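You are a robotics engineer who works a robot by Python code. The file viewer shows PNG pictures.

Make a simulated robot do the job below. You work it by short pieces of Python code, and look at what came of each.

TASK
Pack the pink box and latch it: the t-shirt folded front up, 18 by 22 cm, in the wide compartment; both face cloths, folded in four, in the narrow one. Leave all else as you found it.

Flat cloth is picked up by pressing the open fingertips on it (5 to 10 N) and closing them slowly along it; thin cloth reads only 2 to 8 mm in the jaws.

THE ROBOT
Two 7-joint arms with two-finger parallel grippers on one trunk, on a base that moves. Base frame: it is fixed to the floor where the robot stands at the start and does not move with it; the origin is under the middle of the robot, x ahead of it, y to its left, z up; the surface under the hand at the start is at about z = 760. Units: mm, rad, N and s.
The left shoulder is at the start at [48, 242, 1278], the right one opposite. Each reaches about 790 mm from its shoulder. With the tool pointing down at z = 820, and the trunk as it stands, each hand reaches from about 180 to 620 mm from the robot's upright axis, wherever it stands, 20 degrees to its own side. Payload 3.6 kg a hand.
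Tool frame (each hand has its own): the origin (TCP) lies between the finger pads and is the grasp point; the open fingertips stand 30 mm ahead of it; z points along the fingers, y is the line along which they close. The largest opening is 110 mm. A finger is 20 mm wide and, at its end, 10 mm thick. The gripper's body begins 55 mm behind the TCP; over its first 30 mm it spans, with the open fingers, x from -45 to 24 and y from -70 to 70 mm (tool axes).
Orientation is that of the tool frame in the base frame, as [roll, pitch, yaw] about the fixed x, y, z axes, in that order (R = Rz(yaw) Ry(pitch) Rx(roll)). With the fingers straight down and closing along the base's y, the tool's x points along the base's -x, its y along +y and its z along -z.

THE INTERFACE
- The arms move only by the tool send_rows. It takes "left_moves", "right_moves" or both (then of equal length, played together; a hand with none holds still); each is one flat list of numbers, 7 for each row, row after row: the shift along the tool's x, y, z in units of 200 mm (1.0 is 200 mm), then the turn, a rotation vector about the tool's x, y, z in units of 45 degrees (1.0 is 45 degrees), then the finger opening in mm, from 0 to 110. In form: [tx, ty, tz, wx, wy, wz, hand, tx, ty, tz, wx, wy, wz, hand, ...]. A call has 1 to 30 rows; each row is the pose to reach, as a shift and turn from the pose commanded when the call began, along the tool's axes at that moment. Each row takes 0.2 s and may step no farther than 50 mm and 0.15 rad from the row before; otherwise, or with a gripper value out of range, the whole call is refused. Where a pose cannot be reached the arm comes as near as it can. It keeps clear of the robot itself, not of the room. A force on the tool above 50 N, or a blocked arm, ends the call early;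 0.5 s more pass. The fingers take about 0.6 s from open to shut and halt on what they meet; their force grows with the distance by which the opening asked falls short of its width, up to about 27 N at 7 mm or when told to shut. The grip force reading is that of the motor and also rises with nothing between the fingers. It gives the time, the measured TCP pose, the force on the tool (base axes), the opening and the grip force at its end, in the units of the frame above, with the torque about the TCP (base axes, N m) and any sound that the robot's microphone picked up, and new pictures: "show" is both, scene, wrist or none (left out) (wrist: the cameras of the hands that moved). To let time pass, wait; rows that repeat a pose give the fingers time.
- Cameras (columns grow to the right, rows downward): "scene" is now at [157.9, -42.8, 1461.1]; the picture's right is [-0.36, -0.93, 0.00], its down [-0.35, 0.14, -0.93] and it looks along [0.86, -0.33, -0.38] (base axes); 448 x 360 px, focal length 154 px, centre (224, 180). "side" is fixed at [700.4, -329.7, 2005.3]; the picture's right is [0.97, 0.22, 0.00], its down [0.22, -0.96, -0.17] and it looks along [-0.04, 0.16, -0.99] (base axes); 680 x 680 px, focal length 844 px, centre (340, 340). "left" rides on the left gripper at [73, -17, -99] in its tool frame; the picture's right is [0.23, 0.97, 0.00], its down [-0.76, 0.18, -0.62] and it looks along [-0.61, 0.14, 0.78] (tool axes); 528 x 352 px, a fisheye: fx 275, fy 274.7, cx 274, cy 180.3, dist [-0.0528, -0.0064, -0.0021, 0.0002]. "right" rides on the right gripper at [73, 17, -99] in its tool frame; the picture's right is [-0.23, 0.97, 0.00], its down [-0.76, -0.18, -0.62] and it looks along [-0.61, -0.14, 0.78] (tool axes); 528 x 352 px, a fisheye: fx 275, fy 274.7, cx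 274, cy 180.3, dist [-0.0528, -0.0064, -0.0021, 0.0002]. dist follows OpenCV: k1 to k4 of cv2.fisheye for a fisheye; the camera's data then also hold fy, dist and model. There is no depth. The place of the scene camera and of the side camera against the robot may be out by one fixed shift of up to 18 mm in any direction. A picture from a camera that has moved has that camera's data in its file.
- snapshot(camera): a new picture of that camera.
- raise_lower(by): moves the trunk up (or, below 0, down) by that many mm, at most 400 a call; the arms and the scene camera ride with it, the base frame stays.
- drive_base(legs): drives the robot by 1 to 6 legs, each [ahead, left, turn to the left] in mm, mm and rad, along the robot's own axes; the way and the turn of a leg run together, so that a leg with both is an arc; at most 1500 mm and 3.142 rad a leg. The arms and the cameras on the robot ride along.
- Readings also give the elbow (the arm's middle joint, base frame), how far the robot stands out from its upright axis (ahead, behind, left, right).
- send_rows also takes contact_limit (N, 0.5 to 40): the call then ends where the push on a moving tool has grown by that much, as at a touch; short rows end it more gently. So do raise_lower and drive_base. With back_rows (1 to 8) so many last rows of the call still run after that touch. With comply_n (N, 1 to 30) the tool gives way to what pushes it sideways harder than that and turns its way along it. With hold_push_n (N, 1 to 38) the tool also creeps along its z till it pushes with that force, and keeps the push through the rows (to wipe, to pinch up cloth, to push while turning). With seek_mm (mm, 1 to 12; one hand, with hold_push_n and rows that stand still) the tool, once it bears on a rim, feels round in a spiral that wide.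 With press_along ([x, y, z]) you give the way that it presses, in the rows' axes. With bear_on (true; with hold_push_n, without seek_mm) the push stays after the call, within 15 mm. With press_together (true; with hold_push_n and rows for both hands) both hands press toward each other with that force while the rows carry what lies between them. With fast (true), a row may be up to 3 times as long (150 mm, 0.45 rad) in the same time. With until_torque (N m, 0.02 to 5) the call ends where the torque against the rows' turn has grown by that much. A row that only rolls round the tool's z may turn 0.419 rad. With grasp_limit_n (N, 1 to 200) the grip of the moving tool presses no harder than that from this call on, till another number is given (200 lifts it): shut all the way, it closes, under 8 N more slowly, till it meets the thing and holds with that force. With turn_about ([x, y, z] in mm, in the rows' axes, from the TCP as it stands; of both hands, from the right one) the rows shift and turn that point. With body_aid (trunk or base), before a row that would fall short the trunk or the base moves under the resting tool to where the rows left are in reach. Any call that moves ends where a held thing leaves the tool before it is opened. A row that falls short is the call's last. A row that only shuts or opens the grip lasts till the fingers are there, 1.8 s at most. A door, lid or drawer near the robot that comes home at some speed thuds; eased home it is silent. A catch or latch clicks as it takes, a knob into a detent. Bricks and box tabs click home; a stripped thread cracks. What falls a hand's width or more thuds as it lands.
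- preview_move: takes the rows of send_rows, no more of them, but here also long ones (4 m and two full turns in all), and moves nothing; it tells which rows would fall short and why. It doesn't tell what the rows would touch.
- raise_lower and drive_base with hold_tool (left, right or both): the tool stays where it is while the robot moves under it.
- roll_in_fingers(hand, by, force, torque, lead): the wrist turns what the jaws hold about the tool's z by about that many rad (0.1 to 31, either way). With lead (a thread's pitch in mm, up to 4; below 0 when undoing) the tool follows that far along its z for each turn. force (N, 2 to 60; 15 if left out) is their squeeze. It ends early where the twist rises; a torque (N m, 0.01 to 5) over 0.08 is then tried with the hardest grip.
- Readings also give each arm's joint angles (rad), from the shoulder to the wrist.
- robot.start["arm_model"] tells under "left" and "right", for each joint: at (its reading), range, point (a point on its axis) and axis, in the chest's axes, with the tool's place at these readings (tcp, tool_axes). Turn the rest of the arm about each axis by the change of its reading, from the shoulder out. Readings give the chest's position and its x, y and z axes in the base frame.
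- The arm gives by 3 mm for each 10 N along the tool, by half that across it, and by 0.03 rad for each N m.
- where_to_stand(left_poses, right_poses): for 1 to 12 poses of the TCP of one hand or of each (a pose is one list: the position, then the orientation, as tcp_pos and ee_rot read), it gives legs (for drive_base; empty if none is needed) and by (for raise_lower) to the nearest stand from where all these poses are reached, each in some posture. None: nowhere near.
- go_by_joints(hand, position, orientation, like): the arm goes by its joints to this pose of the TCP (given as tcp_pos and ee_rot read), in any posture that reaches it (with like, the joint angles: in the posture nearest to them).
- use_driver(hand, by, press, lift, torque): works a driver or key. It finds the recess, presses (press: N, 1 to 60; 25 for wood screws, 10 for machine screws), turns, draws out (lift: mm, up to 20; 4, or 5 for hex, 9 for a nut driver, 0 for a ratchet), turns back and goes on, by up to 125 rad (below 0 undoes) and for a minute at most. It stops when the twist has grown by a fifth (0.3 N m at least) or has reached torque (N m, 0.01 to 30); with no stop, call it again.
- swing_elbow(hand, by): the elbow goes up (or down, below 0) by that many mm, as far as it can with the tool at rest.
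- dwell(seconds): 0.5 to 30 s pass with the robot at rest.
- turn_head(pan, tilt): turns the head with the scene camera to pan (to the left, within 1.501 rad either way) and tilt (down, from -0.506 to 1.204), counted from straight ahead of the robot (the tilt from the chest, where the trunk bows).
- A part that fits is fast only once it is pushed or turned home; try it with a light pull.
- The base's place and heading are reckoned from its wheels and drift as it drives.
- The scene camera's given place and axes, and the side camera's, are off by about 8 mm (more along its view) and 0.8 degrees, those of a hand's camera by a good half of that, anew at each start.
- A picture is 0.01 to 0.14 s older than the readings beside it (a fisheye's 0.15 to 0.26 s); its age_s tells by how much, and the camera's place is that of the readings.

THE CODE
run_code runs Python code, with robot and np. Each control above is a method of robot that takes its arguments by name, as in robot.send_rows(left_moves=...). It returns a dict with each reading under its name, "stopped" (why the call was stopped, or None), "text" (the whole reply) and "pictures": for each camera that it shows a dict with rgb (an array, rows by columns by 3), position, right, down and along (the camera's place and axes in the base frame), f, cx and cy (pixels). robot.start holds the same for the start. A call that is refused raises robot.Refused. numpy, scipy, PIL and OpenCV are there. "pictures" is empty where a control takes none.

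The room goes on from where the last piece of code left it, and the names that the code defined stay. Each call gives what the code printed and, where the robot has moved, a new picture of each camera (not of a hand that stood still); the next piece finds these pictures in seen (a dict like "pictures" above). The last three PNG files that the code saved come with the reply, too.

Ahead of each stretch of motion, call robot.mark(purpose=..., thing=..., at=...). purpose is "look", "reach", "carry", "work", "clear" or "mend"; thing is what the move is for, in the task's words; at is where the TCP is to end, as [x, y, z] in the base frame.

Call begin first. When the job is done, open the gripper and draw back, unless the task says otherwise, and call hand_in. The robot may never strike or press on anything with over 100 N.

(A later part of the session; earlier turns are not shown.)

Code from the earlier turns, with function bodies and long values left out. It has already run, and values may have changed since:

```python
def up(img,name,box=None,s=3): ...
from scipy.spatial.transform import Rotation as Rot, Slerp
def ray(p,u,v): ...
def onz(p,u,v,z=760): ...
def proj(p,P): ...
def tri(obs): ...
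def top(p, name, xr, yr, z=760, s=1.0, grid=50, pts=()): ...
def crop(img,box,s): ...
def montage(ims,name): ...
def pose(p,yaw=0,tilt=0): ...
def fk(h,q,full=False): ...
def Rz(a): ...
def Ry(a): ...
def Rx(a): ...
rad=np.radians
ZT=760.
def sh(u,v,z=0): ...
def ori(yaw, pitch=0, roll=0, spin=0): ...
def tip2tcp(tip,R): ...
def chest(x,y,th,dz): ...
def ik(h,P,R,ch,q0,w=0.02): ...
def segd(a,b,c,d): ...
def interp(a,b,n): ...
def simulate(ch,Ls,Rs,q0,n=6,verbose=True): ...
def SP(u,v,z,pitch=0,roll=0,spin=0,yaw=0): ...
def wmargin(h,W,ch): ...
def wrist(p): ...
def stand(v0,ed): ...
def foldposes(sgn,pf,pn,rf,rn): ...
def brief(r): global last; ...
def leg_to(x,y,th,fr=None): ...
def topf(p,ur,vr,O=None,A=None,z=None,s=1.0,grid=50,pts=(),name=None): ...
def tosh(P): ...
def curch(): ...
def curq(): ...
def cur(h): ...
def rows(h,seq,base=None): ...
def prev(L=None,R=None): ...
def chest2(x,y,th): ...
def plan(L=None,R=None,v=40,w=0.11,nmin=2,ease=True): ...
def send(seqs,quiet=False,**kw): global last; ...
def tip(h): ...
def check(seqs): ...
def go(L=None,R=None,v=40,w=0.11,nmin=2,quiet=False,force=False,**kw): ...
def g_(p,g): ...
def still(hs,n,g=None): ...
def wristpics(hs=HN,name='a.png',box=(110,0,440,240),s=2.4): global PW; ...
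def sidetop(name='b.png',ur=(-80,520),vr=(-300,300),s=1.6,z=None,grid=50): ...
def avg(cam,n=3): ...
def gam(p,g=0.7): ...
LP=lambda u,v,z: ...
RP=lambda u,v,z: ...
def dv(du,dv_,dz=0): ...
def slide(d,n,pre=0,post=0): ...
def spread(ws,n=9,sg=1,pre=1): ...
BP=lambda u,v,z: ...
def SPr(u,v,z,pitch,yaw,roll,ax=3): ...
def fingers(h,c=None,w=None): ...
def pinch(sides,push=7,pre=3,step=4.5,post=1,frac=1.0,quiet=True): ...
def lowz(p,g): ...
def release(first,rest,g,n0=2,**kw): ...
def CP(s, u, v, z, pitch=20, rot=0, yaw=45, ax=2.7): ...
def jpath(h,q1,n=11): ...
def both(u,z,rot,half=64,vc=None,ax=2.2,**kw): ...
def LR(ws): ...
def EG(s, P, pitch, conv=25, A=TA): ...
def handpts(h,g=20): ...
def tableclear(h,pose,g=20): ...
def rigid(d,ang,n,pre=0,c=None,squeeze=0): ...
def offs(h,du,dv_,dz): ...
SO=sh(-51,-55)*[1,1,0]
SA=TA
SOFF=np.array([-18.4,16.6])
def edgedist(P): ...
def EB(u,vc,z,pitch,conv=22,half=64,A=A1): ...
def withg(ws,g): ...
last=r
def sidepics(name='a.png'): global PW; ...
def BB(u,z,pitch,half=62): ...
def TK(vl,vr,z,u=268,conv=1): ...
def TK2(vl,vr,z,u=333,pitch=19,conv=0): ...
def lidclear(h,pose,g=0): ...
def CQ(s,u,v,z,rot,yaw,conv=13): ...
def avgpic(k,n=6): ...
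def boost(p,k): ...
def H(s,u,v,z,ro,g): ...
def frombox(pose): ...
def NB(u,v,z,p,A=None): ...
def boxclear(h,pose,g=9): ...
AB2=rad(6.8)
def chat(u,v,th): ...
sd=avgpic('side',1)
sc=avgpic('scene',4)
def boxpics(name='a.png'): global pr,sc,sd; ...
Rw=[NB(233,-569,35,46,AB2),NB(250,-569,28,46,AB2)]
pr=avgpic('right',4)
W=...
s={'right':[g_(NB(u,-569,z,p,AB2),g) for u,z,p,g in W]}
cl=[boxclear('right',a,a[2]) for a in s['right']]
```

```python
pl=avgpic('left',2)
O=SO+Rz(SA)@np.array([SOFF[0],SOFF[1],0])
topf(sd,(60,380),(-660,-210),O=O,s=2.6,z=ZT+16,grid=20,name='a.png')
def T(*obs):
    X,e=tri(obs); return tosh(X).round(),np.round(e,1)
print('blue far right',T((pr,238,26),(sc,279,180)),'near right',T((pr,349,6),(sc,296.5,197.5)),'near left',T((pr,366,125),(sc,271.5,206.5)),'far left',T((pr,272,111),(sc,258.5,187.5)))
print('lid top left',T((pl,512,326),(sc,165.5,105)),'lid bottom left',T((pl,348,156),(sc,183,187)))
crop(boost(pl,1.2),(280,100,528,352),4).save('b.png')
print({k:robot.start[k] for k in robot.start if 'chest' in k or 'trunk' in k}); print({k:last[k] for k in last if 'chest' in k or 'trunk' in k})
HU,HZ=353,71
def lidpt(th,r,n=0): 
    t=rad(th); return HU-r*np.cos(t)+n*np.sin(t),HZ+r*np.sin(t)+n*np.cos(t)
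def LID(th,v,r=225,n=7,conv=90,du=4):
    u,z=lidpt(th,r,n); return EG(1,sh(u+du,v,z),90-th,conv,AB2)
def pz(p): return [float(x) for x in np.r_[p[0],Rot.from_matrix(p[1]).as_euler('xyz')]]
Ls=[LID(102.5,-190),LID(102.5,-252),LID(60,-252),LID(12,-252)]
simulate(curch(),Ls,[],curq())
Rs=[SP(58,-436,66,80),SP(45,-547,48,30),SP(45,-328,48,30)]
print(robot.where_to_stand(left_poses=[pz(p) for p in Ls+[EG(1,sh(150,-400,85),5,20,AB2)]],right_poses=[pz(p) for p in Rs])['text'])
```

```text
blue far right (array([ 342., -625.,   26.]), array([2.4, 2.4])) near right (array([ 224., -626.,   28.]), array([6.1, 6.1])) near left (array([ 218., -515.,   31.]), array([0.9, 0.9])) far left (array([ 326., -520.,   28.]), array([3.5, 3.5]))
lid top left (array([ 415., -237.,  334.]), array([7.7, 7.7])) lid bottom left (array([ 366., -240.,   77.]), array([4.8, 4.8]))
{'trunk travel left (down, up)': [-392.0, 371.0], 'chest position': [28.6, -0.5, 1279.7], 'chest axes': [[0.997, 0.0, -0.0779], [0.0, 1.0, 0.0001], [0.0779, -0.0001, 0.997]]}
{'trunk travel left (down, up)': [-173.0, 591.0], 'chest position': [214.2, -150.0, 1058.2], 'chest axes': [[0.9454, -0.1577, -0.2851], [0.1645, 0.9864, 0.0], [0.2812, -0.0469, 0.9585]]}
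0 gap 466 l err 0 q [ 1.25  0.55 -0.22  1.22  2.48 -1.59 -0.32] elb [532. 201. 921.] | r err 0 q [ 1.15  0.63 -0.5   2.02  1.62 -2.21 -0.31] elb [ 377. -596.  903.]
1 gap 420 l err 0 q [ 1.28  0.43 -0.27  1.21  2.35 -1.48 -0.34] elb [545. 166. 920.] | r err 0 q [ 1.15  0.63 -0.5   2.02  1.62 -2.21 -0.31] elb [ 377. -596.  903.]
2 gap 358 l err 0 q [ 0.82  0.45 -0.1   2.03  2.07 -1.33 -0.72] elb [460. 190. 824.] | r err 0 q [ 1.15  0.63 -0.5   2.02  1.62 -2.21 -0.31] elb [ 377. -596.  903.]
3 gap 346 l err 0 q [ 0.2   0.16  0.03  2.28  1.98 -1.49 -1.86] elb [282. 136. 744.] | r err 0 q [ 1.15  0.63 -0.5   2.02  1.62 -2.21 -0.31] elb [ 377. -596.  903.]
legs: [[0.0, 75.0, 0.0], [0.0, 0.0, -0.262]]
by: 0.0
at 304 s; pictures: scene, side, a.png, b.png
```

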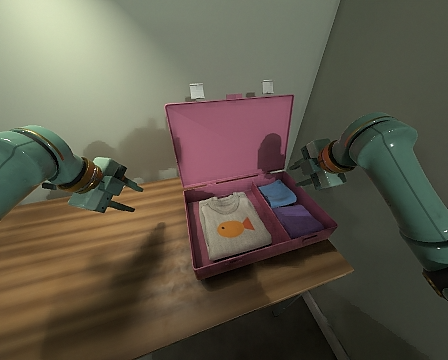

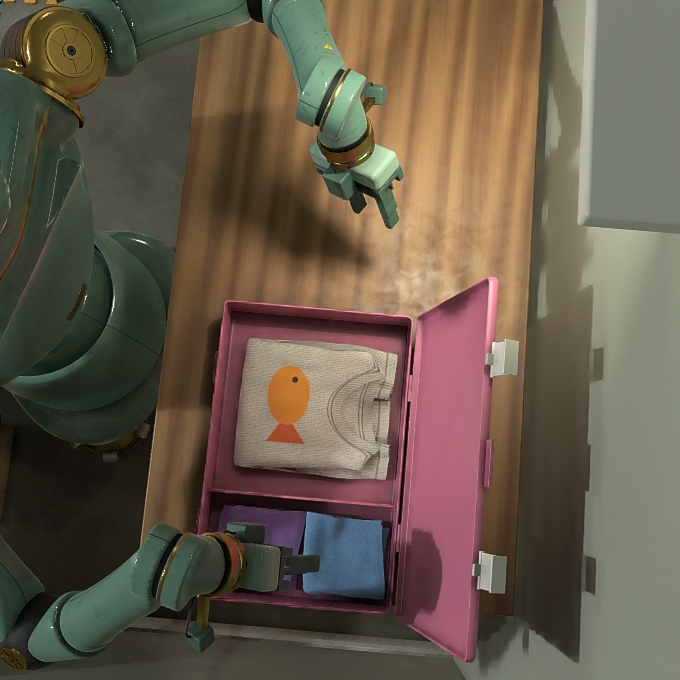

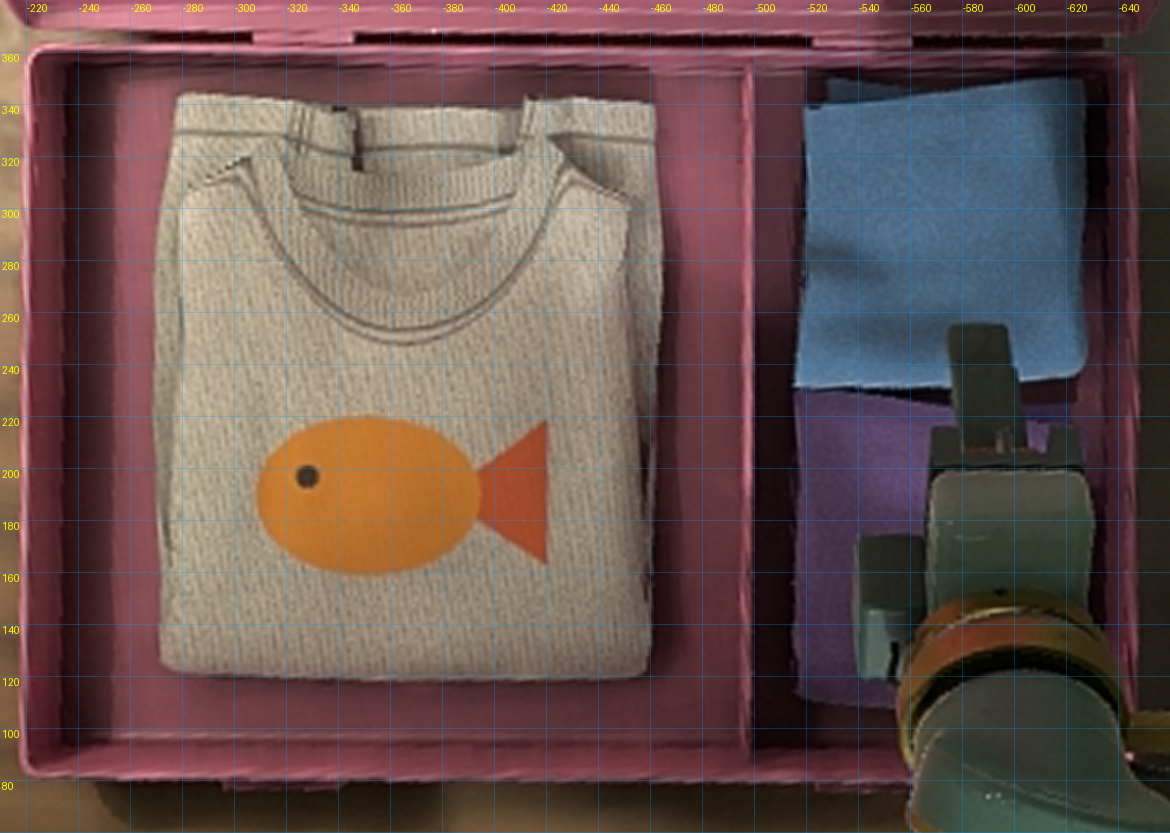

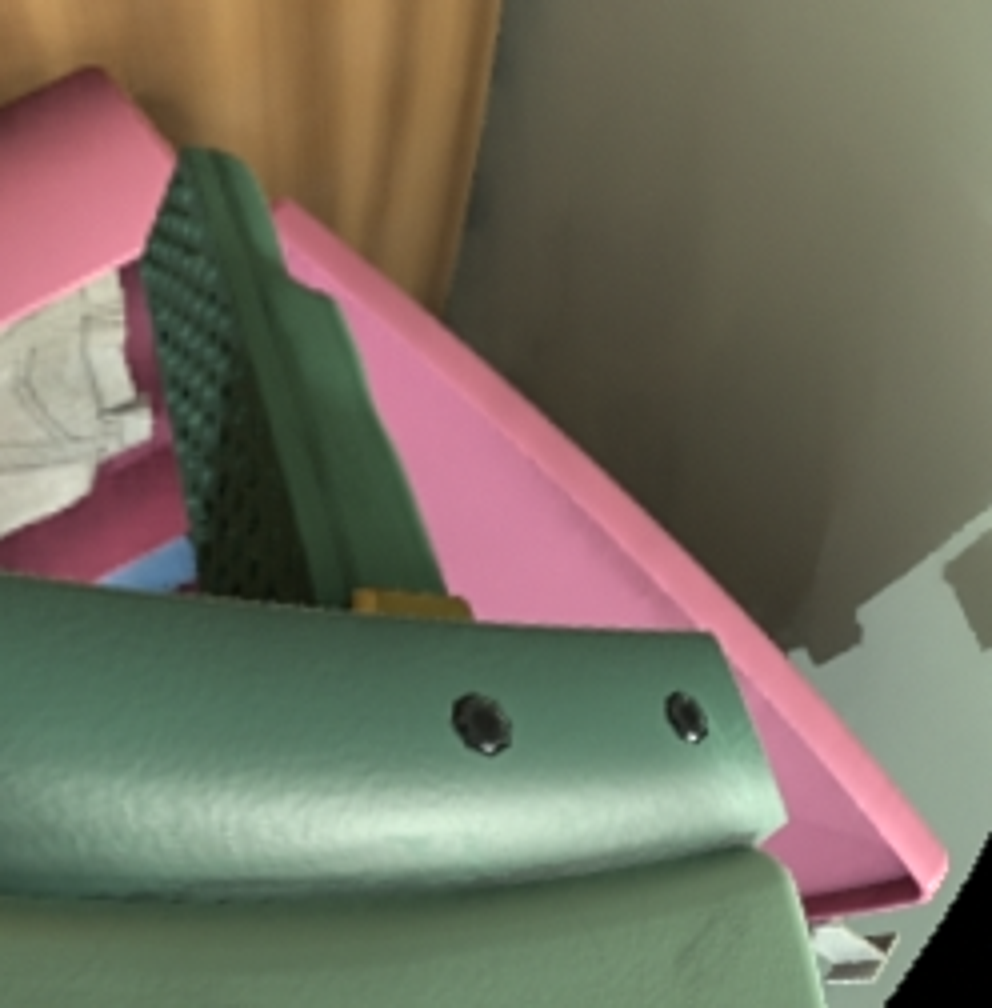

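```python
def chmodel(by,u=None,v=None,th=None):
    x,y,t=last['robot x, y, heading']
    if u is not None: x,y,_=sh(u,v)
    if th is not None: t=th
    f=by/220; ah=100+(28.6-100)*f; bow=rad(16.5+(4.5-16.5)*f)
    return np.array([x,y,0])+Rz(t)@np.array([ah,-1,1058+by]),Rz(t)@Ry(bow)
def sim2(h,ch,W,q,n=6):
    p,Tm=fk(h,q); c=(ch[0]+ch[1]@p,ch[1]@Tm)
    for w in W:
        for a in interp(c,w,n): q,e,pts=ik(h,*a,ch,q)
        c=w; print('   ',h[0],'err %.0f'%e,np.round(q,2),'elb',tosh(pts[3]).round(),'wr',tosh(pts[5]).round())
    return q
for by in (120,160):
    print(by); ch=chmodel(by)
    sim2('left',ch,[LID(102.5,-195),LID(102.5,-255),LID(70,-255),LID(40,-255),LID(12,-255),LID(12,-205),EG(1,sh(150,-215,150),45,60,AB2),EG(1,sh(150,-400,85),10,25,AB2)],curq()['left'])
    sim2('right',ch,[SP(10,-450,110,65,10),SP(58,-436,66,65,10),SP(20,-547,110,30),SP(45,-547,48,30),SP(45,-328,48,30,10)],curq()['right'])
    print('  or')
    sim2('right',ch,[EG(-1,sh(10,-450,110),60,15,AB2),EG(-1,sh(58,-436,66),60,15,AB2),NB(20,-547,110,30),NB(45,-547,48,30),NB(45,-328,48,30)],curq()['right'])
```

```text
120
    l err 0 [ 1.12  0.4  -0.2   0.8   2.48 -1.72 -0.66] elb [131.  62. 269.] wr [418.  25. 289.]
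    l err 0 [ 1.16  0.3  -0.24  0.76  2.38 -1.61 -0.72] elb [136.  27. 272.] wr [418. -35. 289.]
    l err 0 [ 0.68  0.35 -0.13  1.61  2.17 -1.4  -0.98] elb [ 49.  73. 172.] wr [292. -35. 285.]
    l err 0 [ 0.31  0.22 -0.03  1.91  2.05 -1.44 -1.53] elb [-55.  69. 117.] wr [195. -35. 221.]
    l err 0 [ 0.09  0.05  0.05  1.83  2.05 -1.58 -2.28] elb [-134.   42.  102.] wr [144. -35. 125.]
    l err 0 [ 0.05  0.15  0.12  1.85  2.19 -1.63 -2.28] elb [-138.   78.  106.] wr [144.  15. 125.]
    l err 0 [-0.04  0.09  0.03  2.32  1.37 -1.43 -1.2 ] elb [-170.   67.  105.] wr [ 77. -23. 228.]
    l err 0 [ 0.5  -0.38 -0.43  1.68  0.73 -2.12 -0.1 ] elb [ -71. -129.  153.] wr [ 118. -306.  281.]
    r err 10 [-0.51  0.29 -0.13  2.49  0.46 -0.72  0.25] elb [-475. -465.  163.] wr [-187. -468.  192.]
    r err 0 [-0.35  0.2  -0.22  2.3   0.39 -0.72  0.22] elb [-430. -446.  134.] wr [-141. -452.  158.]
    r err 0 [ 0.1   0.51 -0.02  2.46  1.29 -2.14  0.9 ] elb [-329. -579.  140.] wr [ -90. -547.  301.]
    r err 0 [ 0.06  0.41 -0.08  2.27  1.02 -1.86  0.64] elb [-332. -548.  126.] wr [ -65. -547.  239.]
    r err 0 [ 0.01  0.04 -0.58  2.31  0.6  -1.95  0.92] elb [-315. -421.  103.] wr [ -65. -361.  236.]
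  or
    r err 10 [-0.37  0.74 -0.22  2.48  0.52 -0.71 -1.07] elb [-445. -601.  200.] wr [-172. -507.  207.]
    r err 0 [-0.17  0.61 -0.37  2.31  0.48 -0.75 -1.11] elb [-403. -576.  159.] wr [-127. -488.  172.]
    r err 0 [ 0.16  0.87 -0.24  2.46  1.23 -1.82 -0.49] elb [-337. -663.  207.] wr [ -90. -545.  301.]
    r err 0 [ 0.14  0.74 -0.32  2.27  1.01 -1.65 -0.68] elb [-334. -633.  177.] wr [ -65. -545.  239.]
    r err 0 [ 0.2   0.18 -0.85  2.27  0.58 -2.12 -0.3 ] elb [-274. -474.  105.] wr [ -65. -326.  239.]
160
    l err 0 [ 1.18  0.34 -0.19  0.47  2.48 -1.82 -0.84] elb [132.  42. 332.] wr [418.  25. 289.]
    l err 0 [ 1.25  0.23 -0.22  0.36  2.41 -1.71 -0.93] elb [137.   5. 347.] wr [418. -35. 289.]
    l err 0 [ 0.64  0.32 -0.14  1.47  2.2  -1.43 -1.12] elb [ 33.  69. 208.] wr [292. -35. 285.]
    l err 0 [ 0.28  0.19 -0.04  1.76  2.08 -1.46 -1.68] elb [-69.  65. 156.] wr [195. -35. 221.]
    l err 0 [ 0.1   0.03  0.06  1.65  2.07 -1.6  -2.42] elb [-136.   37.  143.] wr [144. -35. 125.]
    l err 0 [ 0.05  0.13  0.11  1.67  2.2  -1.66 -2.4 ] elb [-139.   72.  145.] wr [144.  15. 125.]
    l err 0 [-0.09  0.06  0.04  2.18  1.38 -1.36 -1.38] elb [-188.   61.  145.] wr [ 77. -23. 228.]
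    l err 0 [ 0.46 -0.35 -0.42  1.56  0.65 -1.92 -0.22] elb [ -81. -116.  189.] wr [ 118. -306.  281.]
    r err 0 [-0.52  0.23 -0.12  2.37  0.52 -0.65  0.1 ] elb [-478. -446.  196.] wr [-189. -466.  202.]
    r err 0 [-0.35  0.15 -0.2   2.14  0.46 -0.59  0.05] elb [-430. -433.  169.] wr [-141. -452.  158.]
    r err 0 [ 0.01  0.38 -0.01  2.34  1.11 -1.99  0.67] elb [-345. -537.  164.] wr [ -90. -547.  301.]
    r err 0 [ 0.01  0.33 -0.07  2.13  0.89 -1.71  0.46] elb [-342. -520.  158.] wr [ -65. -547.  239.]
    r err 0 [-0.09 -0.03 -0.49  2.17  0.49 -1.74  0.71] elb [-338. -396.  146.] wr [ -65. -361.  236.]
  or
    r err 0 [-0.4   0.63 -0.22  2.37  0.59 -0.68 -1.27] elb [-457. -567.  220.] wr [-175. -502.  216.]
    r err 0 [-0.21  0.51 -0.35  2.15  0.56 -0.64 -1.33] elb [-410. -547.  186.] wr [-127. -488.  172.]
    r err 0 [ 0.05  0.68 -0.2   2.34  1.09 -1.78 -0.69] elb [-355. -615.  209.] wr [ -90. -545.  301.]
    r err 0 [ 0.06  0.59 -0.28  2.13  0.9  -1.57 -0.87] elb [-347. -591.  191.] wr [ -65. -544.  239.]
    r err 0 [ 0.05  0.11 -0.74  2.15  0.39 -1.86 -0.56] elb [-312. -443.  143.] wr [ -65. -326.  239.]
at 304 s; pictures: none, as the robot has not moved
```

```python
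robot.mark(purpose='reach',thing='pink box lid',at=LID(102.5,-260)[0].round().tolist())
brief(robot.raise_lower(by=130))
print(tosh(tip('left')),tosh(tip('right')))
Lw=[g_(EG(1,sh(360,-150,280),5,55,AB2-rad(8)),50),g_(LID(102.5,-195),50)]
Rw=[g_(NB(120,-520,185,39,AB2),20),g_(NB(28,-445,100,44,AB2),0)]
sim2('left',curch(),Lw,curq()['left']); sim2('right',curch(),Rw,curq()['right'])
s=plan(Lw,Rw,v=30,w=0.12); print([boxclear('right',a,a[2]) for a in s['right']]); ok=check(s)
```

```text
t 306.2 stopped None
 l pos [678.6, 30.6, 1043.2] rot [2.681, 0.122, 1.113] F [0.1, -0.9, 0.6] open 47.0 gf 0.0 q [ 1.29  0.98 -0.93  1.94  1.83 -1.76 -0.45] elb [ 446.  305. 1122.]
 r pos [667.1, -446.8, 1063.6] rot [-2.518, 0.004, -1.453] F [0.7, -0.1, 0.1] open 42.0 gf 0.0 q [ 1.31  0.76 -0.91  1.8   1.55 -1.76 -0.47] elb [ 336. -618. 1109.]
 base [115.8, -132.1, -0.166] chest [166.1, -142.6, 1188.9] out [642.0, 291.0, 564.0, 518.0]
[ 296.337 -107.662  256.526] [ 225.23  -568.65   279.247]
    l err 0 [ 1.27  0.75 -0.78  1.17  2.44 -1.68 -0.69] elb [123. 149. 340.] wr [378.  30. 406.]
    l err 0 [ 1.2   0.48 -0.58  0.65  2.78 -1.62 -0.85] elb [133.  74. 307.] wr [418.  25. 289.]
    r err 0 [ 0.96  0.97 -0.96  2.29  1.19 -1.6  -0.22] elb [-227. -710.  303.] wr [ -18. -517.  356.]
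    r err 10 [ 0.5   0.9  -1.1   2.47  0.52 -1.58 -0.03] elb [-287. -676.  230.] wr [-118. -442.  252.]
[194.6, 188.1, 181.2, 174.1, 163.0, 145.7, 127.6, 109.5, 92.4, 77.3, 64.8, 55.7, 51.1, 50.5, 50.6]
15 rows: every row is in reach
at 306 s; pictures: scene, right, left, side
```

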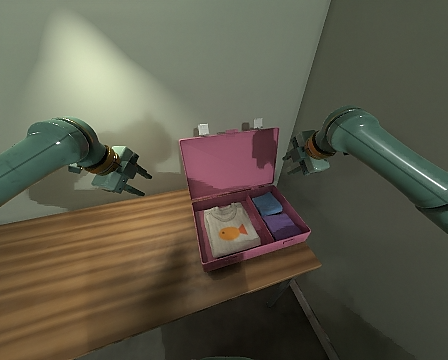

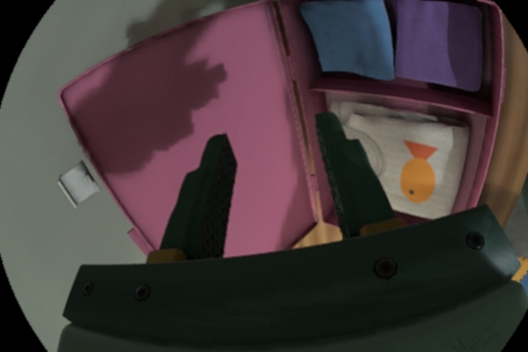

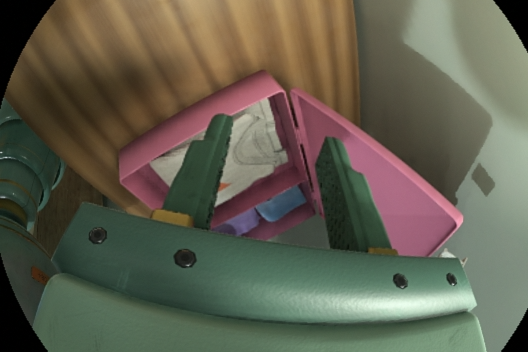

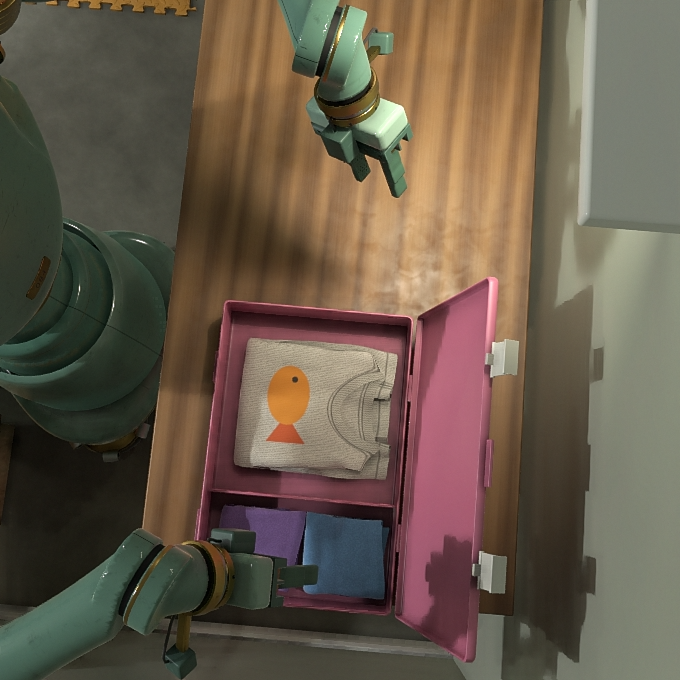

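```python
pl0=pl; pl1=avgpic('left',2); pr1=avgpic('right',2); sc1=avgpic('scene',2)
r=send(s)
print(tosh(np.array(last['right_elbow'])),tosh(np.array(last['left_elbow'])))
pl2=avgpic('left',2); pr2=avgpic('right',2); sd=avgpic('side',1)
montage([crop(boost(pl1,1.2),(100,50,500,290),2),crop(boost(pl2,1.2),(64,0,464,240),2)],'a.png')
montage([crop(boost(pr1,2),(40,80,200,270),4),crop(boost(pr2,1.6),(100,0,420,260),2.9)],'b.png')
```

```text
t 309.9 stopped None
 l pos [812.3, -19.6, 1049.8] rot [-1.565, 1.351, -3.019] F [0.1, -0.4, 0.4] open 50.1 gf 0.0 q [ 1.16  0.38 -0.25  0.64  2.52 -1.75 -0.74] elb [ 501.  157. 1054.]
 r pos [450.4, -353.7, 881.8] rot [-2.374, 0.0, -1.449] F [-0.1, 0.1, 0.0] open 0.0 gf 20.9 q [ 0.55  0.94 -1.16  2.51  0.52 -1.6   0.02] elb [ 199. -630. 1001.]
 base [115.8, -132.1, -0.166] chest [165.6, -142.3, 1188.7] out [716.0, 291.0, 466.0, 547.0]
 left joints allow a turn about the tool's z of: [2.443, -3.84]
 right joints allow a turn about the tool's z of: [3.665, -4.014]
   left tip [ 411.6 -196.2  289.8] err [-0.7 -1.3  0.6] F [0.1, -0.4, 0.4] open 50.1
   right tip [  27.3 -445.7  100.2] err [-0.5 -0.8  0.2] F [-0.1, 0.1, 0.0] open 0.0
[-281.942 -682.937  241.2  ] [129.092  52.759 294.1  ]
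at 310 s; pictures: scene, right, left, side, a.png, b.png
```

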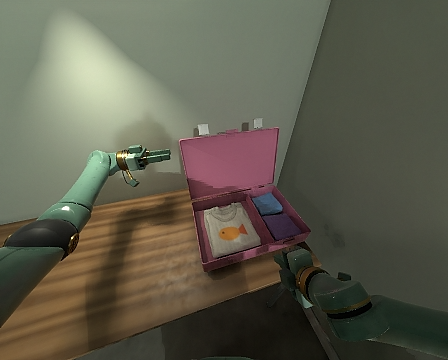

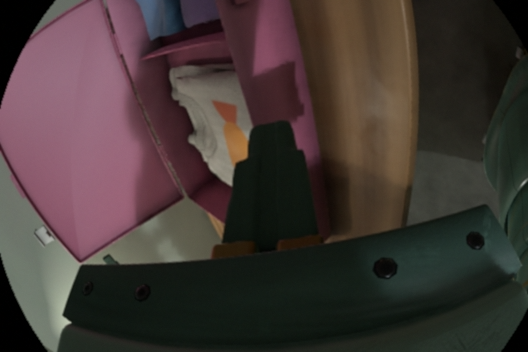

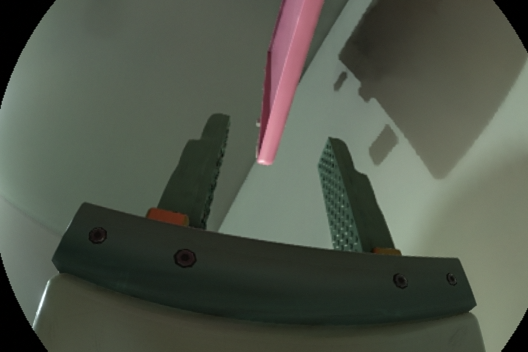

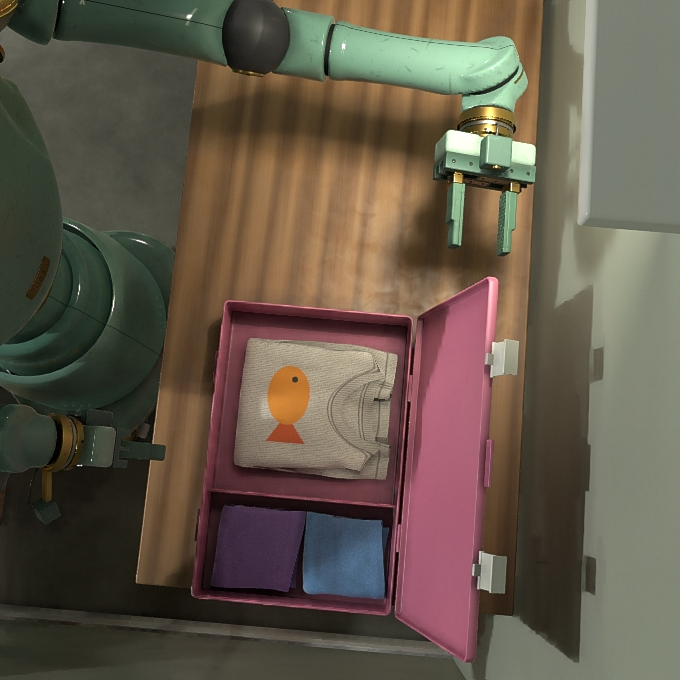

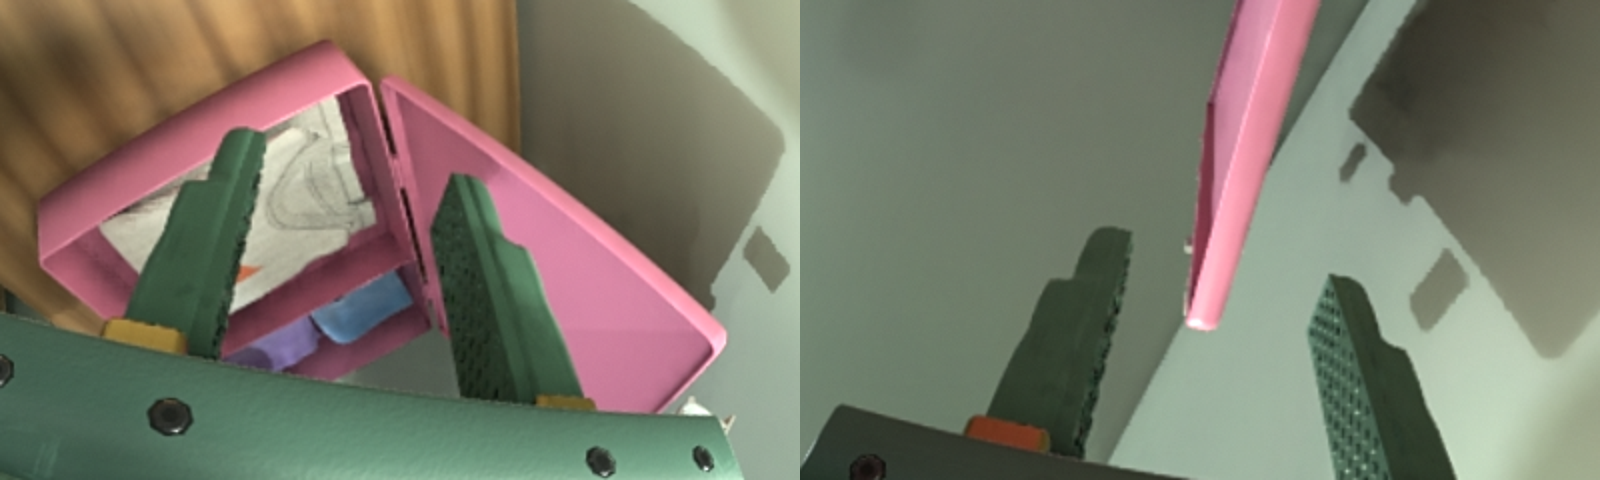

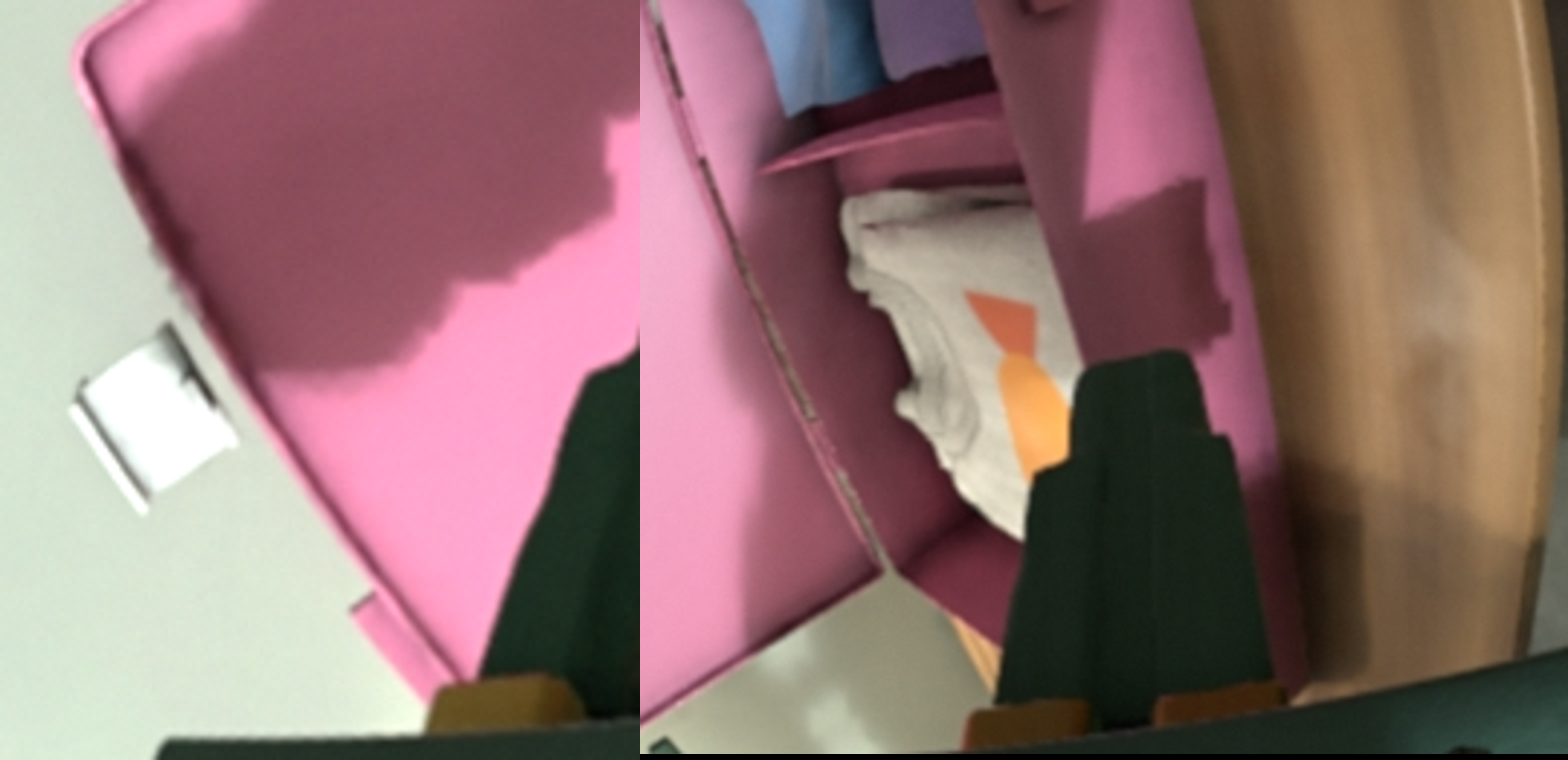

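```python
def onv(p,x,y,v):
    o=tosh(np.array(p['position'])); d=Rz(-SA)@ray(p,x,y); return o+d*(v-o[1])/d[1]
print('top-left corner',T((pl1,461,221),(pl2,265,162)))
for v in (-236,):
    print('pl2',[onv(pl2,x,y,v)[[0,2]].round(1) for x,y in ((258,160),(273,162),(277,85),(297,90),(304,2),(324,3))])
    print('pl1',[onv(pl1,x,y,v)[[0,2]].round(1) for x,y in ((290,91),(296,87),(284,92),(265,70),(119,181),(119,151),(456,224),(463,216))])
print('tab',T((pr1,128,232),(sc1,242,130)),'latch',T((pr1,58,182),(sc1,262,118.5)),T((pr1,82,161),(sc1,262.5,126.5)),'top right',T((pr1,60,93),(sc1,280,127.5)))
print([onv(pr1,x,y,-470)[[0,2]].round(1) for x,y in ((128,232),(134,228))])
crop(boost(sd,1.0),(465,425,515,500),10).save('a.png')
crop(boost(pl1,1.3),(260,60,340,170),8).save('b.png')
```

```text
top-left corner (array([ 428., -244.,  337.]), array([1.3, 1.3]))
pl2 [array([419.4, 332.1]), array([430.2, 328.7]), array([406.3, 273.2]), array([419.4, 270.4]), array([396. , 215.6]), array([406.7, 210.1])]
pl1 [array([364.4,  78.5]), array([374.9,  76.4]), array([357. ,  74.8]), array([357.2,   6. ]), array([80.3, 58. ]), array([ 81.7, -11. ]), array([418.1, 337.2]), array([430.2, 335.7])]
tab (array([ 404., -477.,  348.]), array([6.5, 6.5])) latch (array([ 421., -568.,  378.]), array([8.6, 8.6])) (array([ 416., -571.,  345.]), array([5.5, 5.5])) top right (array([ 401., -644.,  337.]), array([4.2, 4.2]))
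[array([420.4, 353.1]), array([417.5, 344.3])]
at 310 s; pictures: a.png, b.png
```

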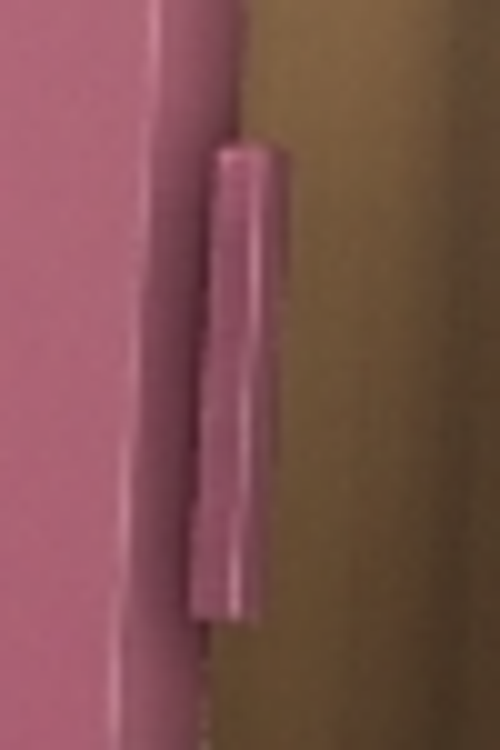

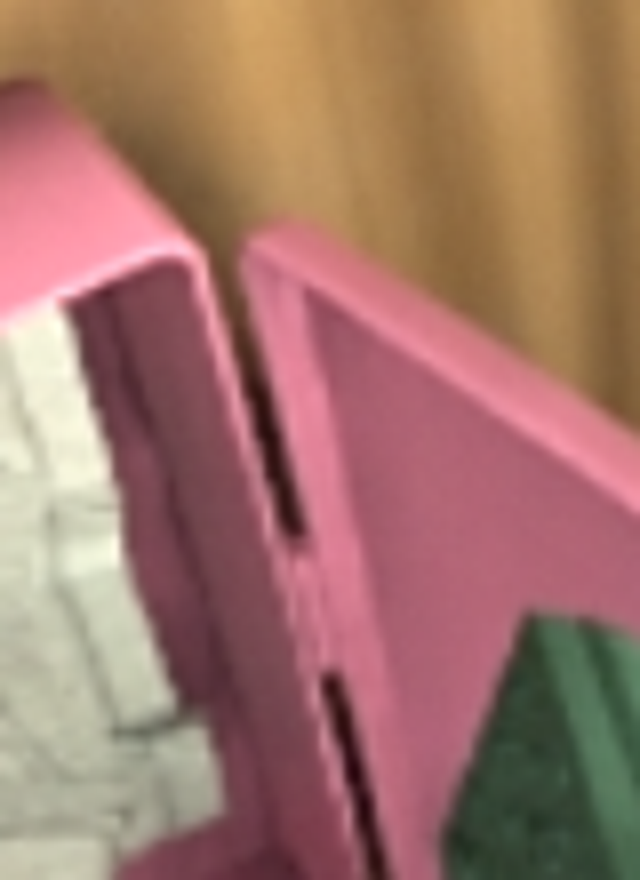

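```python
HU,HZ=361,70
def LD(th,dv_=0,n=6,r=225):
    u,z=lidpt(th,r,n); return EG(1,sh(u,-268+(416-u)*0.025+dv_,z),90-th,90,AB2)
r=go(L=[g_(LD(102.7,40),46),g_(LD(102.7),40)],v=18,quiet=True)
robot.mark(purpose='work',thing='pink box lid',at=LD(13)[0].round().tolist())
x=np.linspace(0,1,21)[1:]; x=x-0.8*np.sin(2*np.pi*x)/(2*np.pi)
s={'left':[g_(LD(102.5),28),g_(LD(102.2),20)]+[g_(LD(102.2+(13-102.2)*t),20) for t in x]}
sim2('left',curch(),[LD(70),LD(40),LD(13)],curq()['left'])
if np.linalg.norm(r['left_force'])<2.5 and check(s):
    r=send(s)
    print(r.get('sound'),tosh(np.array(last['left_elbow'])))
pl=avgpic('left',2); pr=avgpic('right',2); sd=avgpic('side',1)
montage([crop(boost(pl,1.2),(104,0,444,250),2.3),crop(boost(pr,1.6),(104,0,444,250),2.3)],'a.png')
crop(boost(sd,1.1),(100,300,300,600),3).save('b.png')
```

```text
5 rows: every row is in reach
   left tip [ 417.1 -268.2  288.4] err [ 0.8 -0.1  0.1] F [1.1, -0.4, 0.0] open 40.0
    l err 0 [ 0.69  0.34 -0.19  1.51  2.19 -1.37 -1.07] elb [ 47.  71. 189.] wr [295. -45. 284.]
    l err 0 [ 0.32  0.24 -0.08  1.82  2.06 -1.39 -1.61] elb [-53.  73. 133.] wr [198. -42. 219.]
    l err 0 [ 0.12  0.08 -0.    1.74  2.05 -1.52 -2.32] elb [-127.   48.  115.] wr [149. -41. 127.]
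22 rows: every row is in reach
t 316.1 stopped None
 l pos [555.2, -119.8, 888.5] rot [1.571, 0.229, 0.121] F [-0.4, -0.2, -1.3] open 20.4 gf 0.5 q [ 0.11  0.11 -0.01  1.75  2.06 -1.49 -2.33] elb [252. 121. 876.]
 r pos [450.4, -353.8, 882.1] rot [-2.372, -0.001, -1.451] F [0.2, 0.4, -0.3] open 0.0 gf 21.7 q [ 0.55  0.94 -1.16  2.51  0.52 -1.6   0.02] elb [ 199. -630. 1001.]
 base [115.7, -132.1, -0.166] chest [165.3, -142.3, 1189.2] out [493.0, 291.0, 325.0, 548.0]
 left joints allow a turn about the tool's z of: [0.698, -6.109]
   left tip [ 142.9 -258.7  128.5] err [-0.6  2.4  2. ] F [-0.4, -0.2, -1.3] open 20.4
None [-122.341   53.024  116.3  ]
at 316 s; pictures: scene, left, side, a.png, b.png
```

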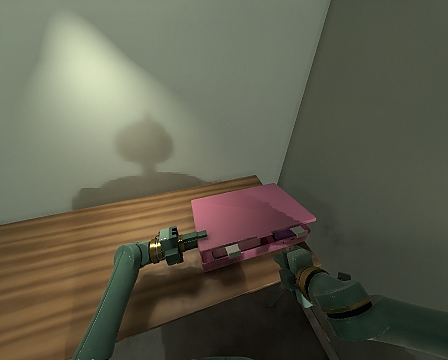

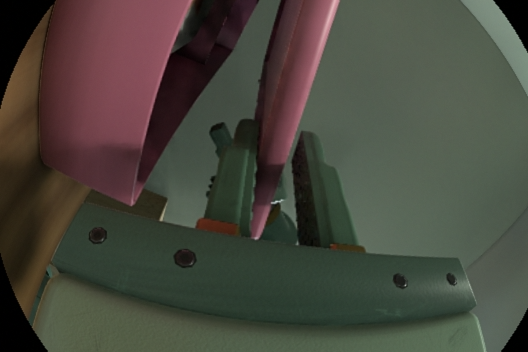

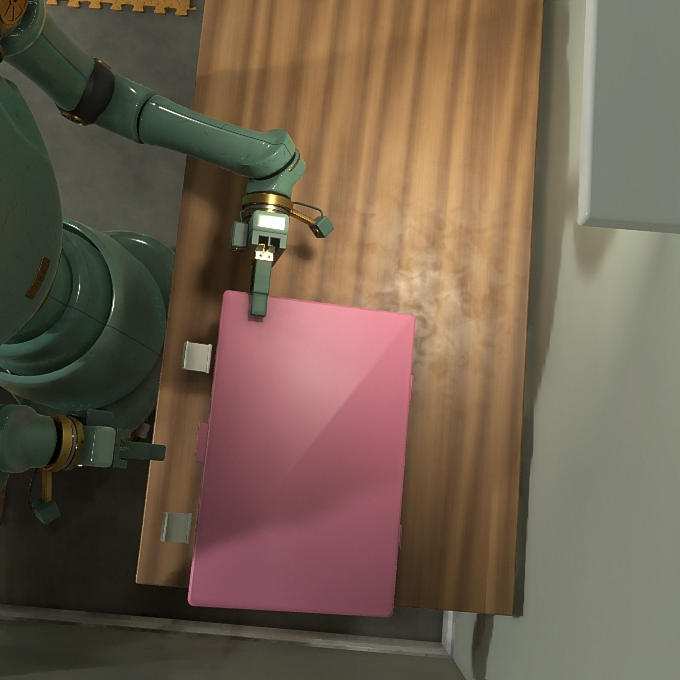

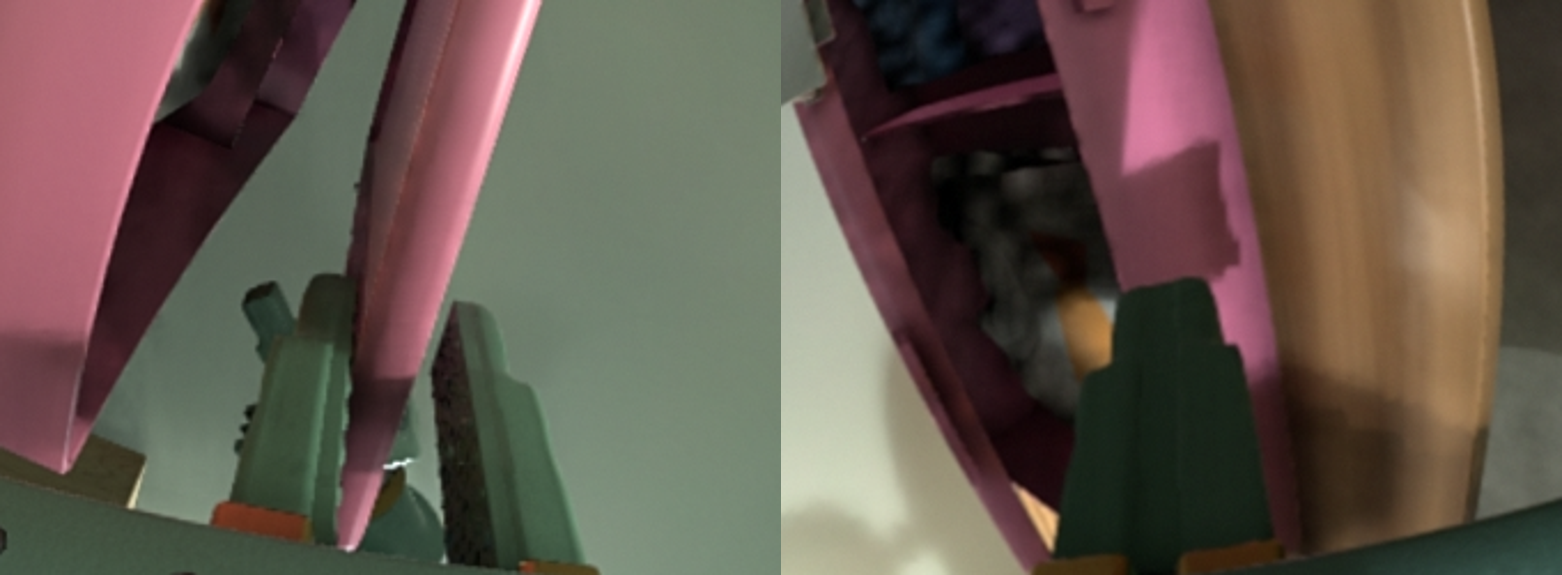

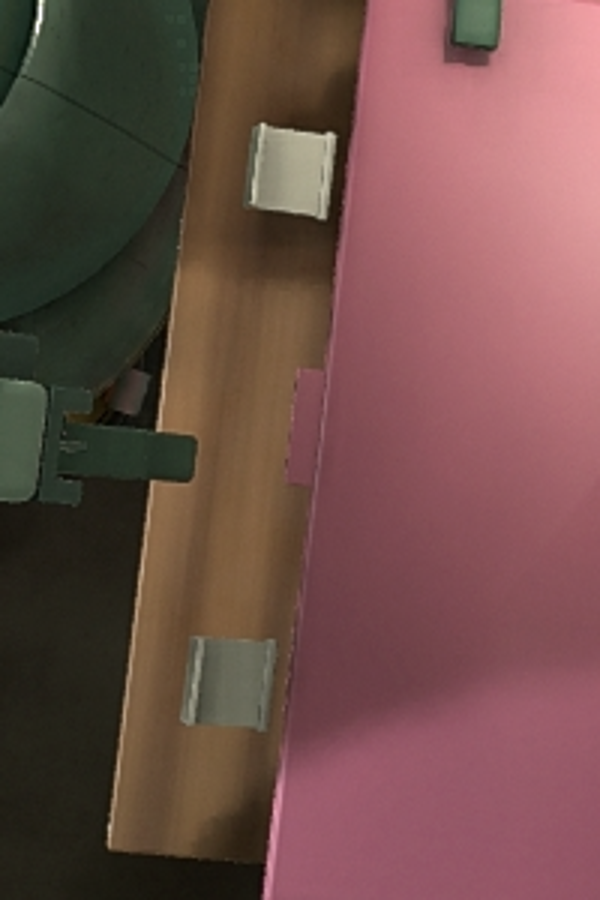

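```python
p_,R_=cur('right'); up=R_[:,1]*np.sign(R_[2,1]); fc=tip('right')+10*up
a=tosh(onz(sd,165.2,453,fc[2])); off=tosh(fc)-a; print('corner',tosh(fc).round(1),'off',off.round(1))
p_,R_=cur('left'); upl=R_[:,1]*np.sign(R_[2,1]); fl=tip('left')+20*upl; print('off left',(tosh(fl)-tosh(onz(sd,258,316.5,fl[2]))).round(1))
for n,(x,y,z) in dict(tabedge=(197.3,442,141),skirt=(206.5,443,137),lat_root=(210.3,358.5,135),lat_lip=(185.5,356,155),lat_end=(183,356,143),rlat_root=(190.5,528.5,135),rlat_end=(161.5,527,143),cl=(223,292,137),cr=(188,603,137)).items():
    print(n,(tosh(onz(sd,x,y,ZT+z))+off).round(1))
print('right cam',[onv(pr,x,y,v)[[0,2]].round(1) for x,y,v in ((152,146,-462),(163,147,-462),(172,135,-462),(248,110,-445),(312,108,-445))])
crop(boost(pr,2.2),(104,60,300,250),5).save('a.png')
```

```text
corner [  34.5 -446.   107.5] off [ 13.4 -10.3  -0. ]
off left [ 16.6 -10.8   0. ]
tabedge [  81.4 -429.1  141. ]
skirt [  92.8 -429.2  137. ]
lat_root [  85.3 -317.7  135. ]
lat_lip [  56.  -319.9  155. ]
lat_end [  50.3 -318.5  143. ]
rlat_root [  84.  -539.4  135. ]
rlat_end [  48.3 -540.1  143. ]
cl [  92.7 -226.7  137. ]
cr [  91.6 -631.1  137. ]
right cam [array([ 79.1, 148.7]), array([ 67.1, 145.8]), array([ 75.6, 135.3]), array([83.1, 72.3]), array([35. , 56.7])]
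at 316 s; pictures: a.png
```

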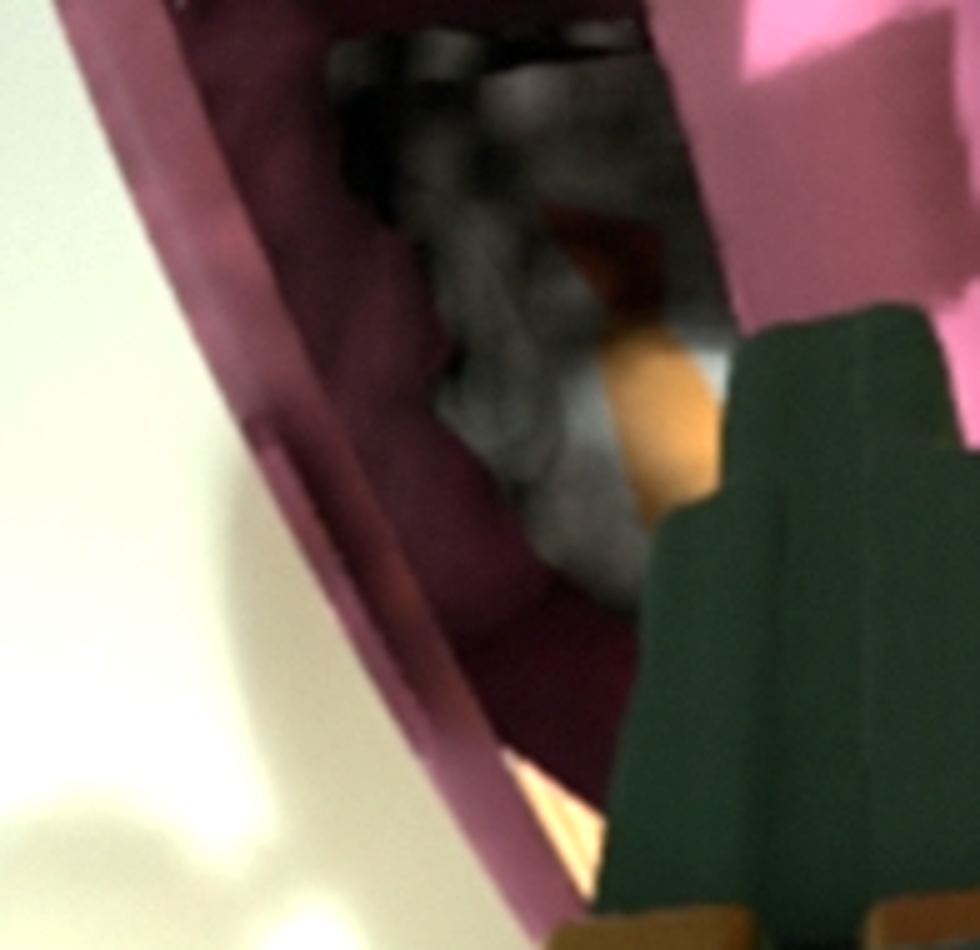

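```python
def RC(u,v,z,p):
    # pose by the upper corner of the shut fingertips
    return NB(u-10*np.cos(rad(p)),v,z-10*np.sin(rad(p)),p,AB2)
def TAB(th,r=282.3,p=50,v=-450): return RC(363.7-r*np.cos(rad(th)),v,70+r*np.sin(rad(th)),p)
robot.mark(purpose='work',thing='pink box lid',at=TAB(10.3)[0].round().tolist())
r=go(R=[TAB(10.3)],v=14,quiet=True)
r=go(L=[g_(LD(9.0),26)],v=6,quiet=True)
def lidpics():
    global pl,pr,sd
    pl=avgpic('left',2); pr=avgpic('right',2); sd=avgpic('side',2)
    montage([crop(boost(pl,1.2),(164,40,384,250),2.7),crop(boost(pr,2),(164,40,384,250),2.7),crop(boost(sd,1.6),(175,415,225,480),8.7)],'a.png')
lidpics()
```

```text
5 rows: every row is in reach
   right tip [  79.5 -449.6  111.9] err [-0.1  0.4 -1. ] F [-0.2, -0.5, 0.0] open 0.0
4 rows: every row is in reach
   left tip [ 140.2 -260.9  112.4] err [0.4 0.2 1.5] F [-0.2, 0.0, -0.2] open 26.4
at 319 s; pictures: scene, right, left, side, a.png
```

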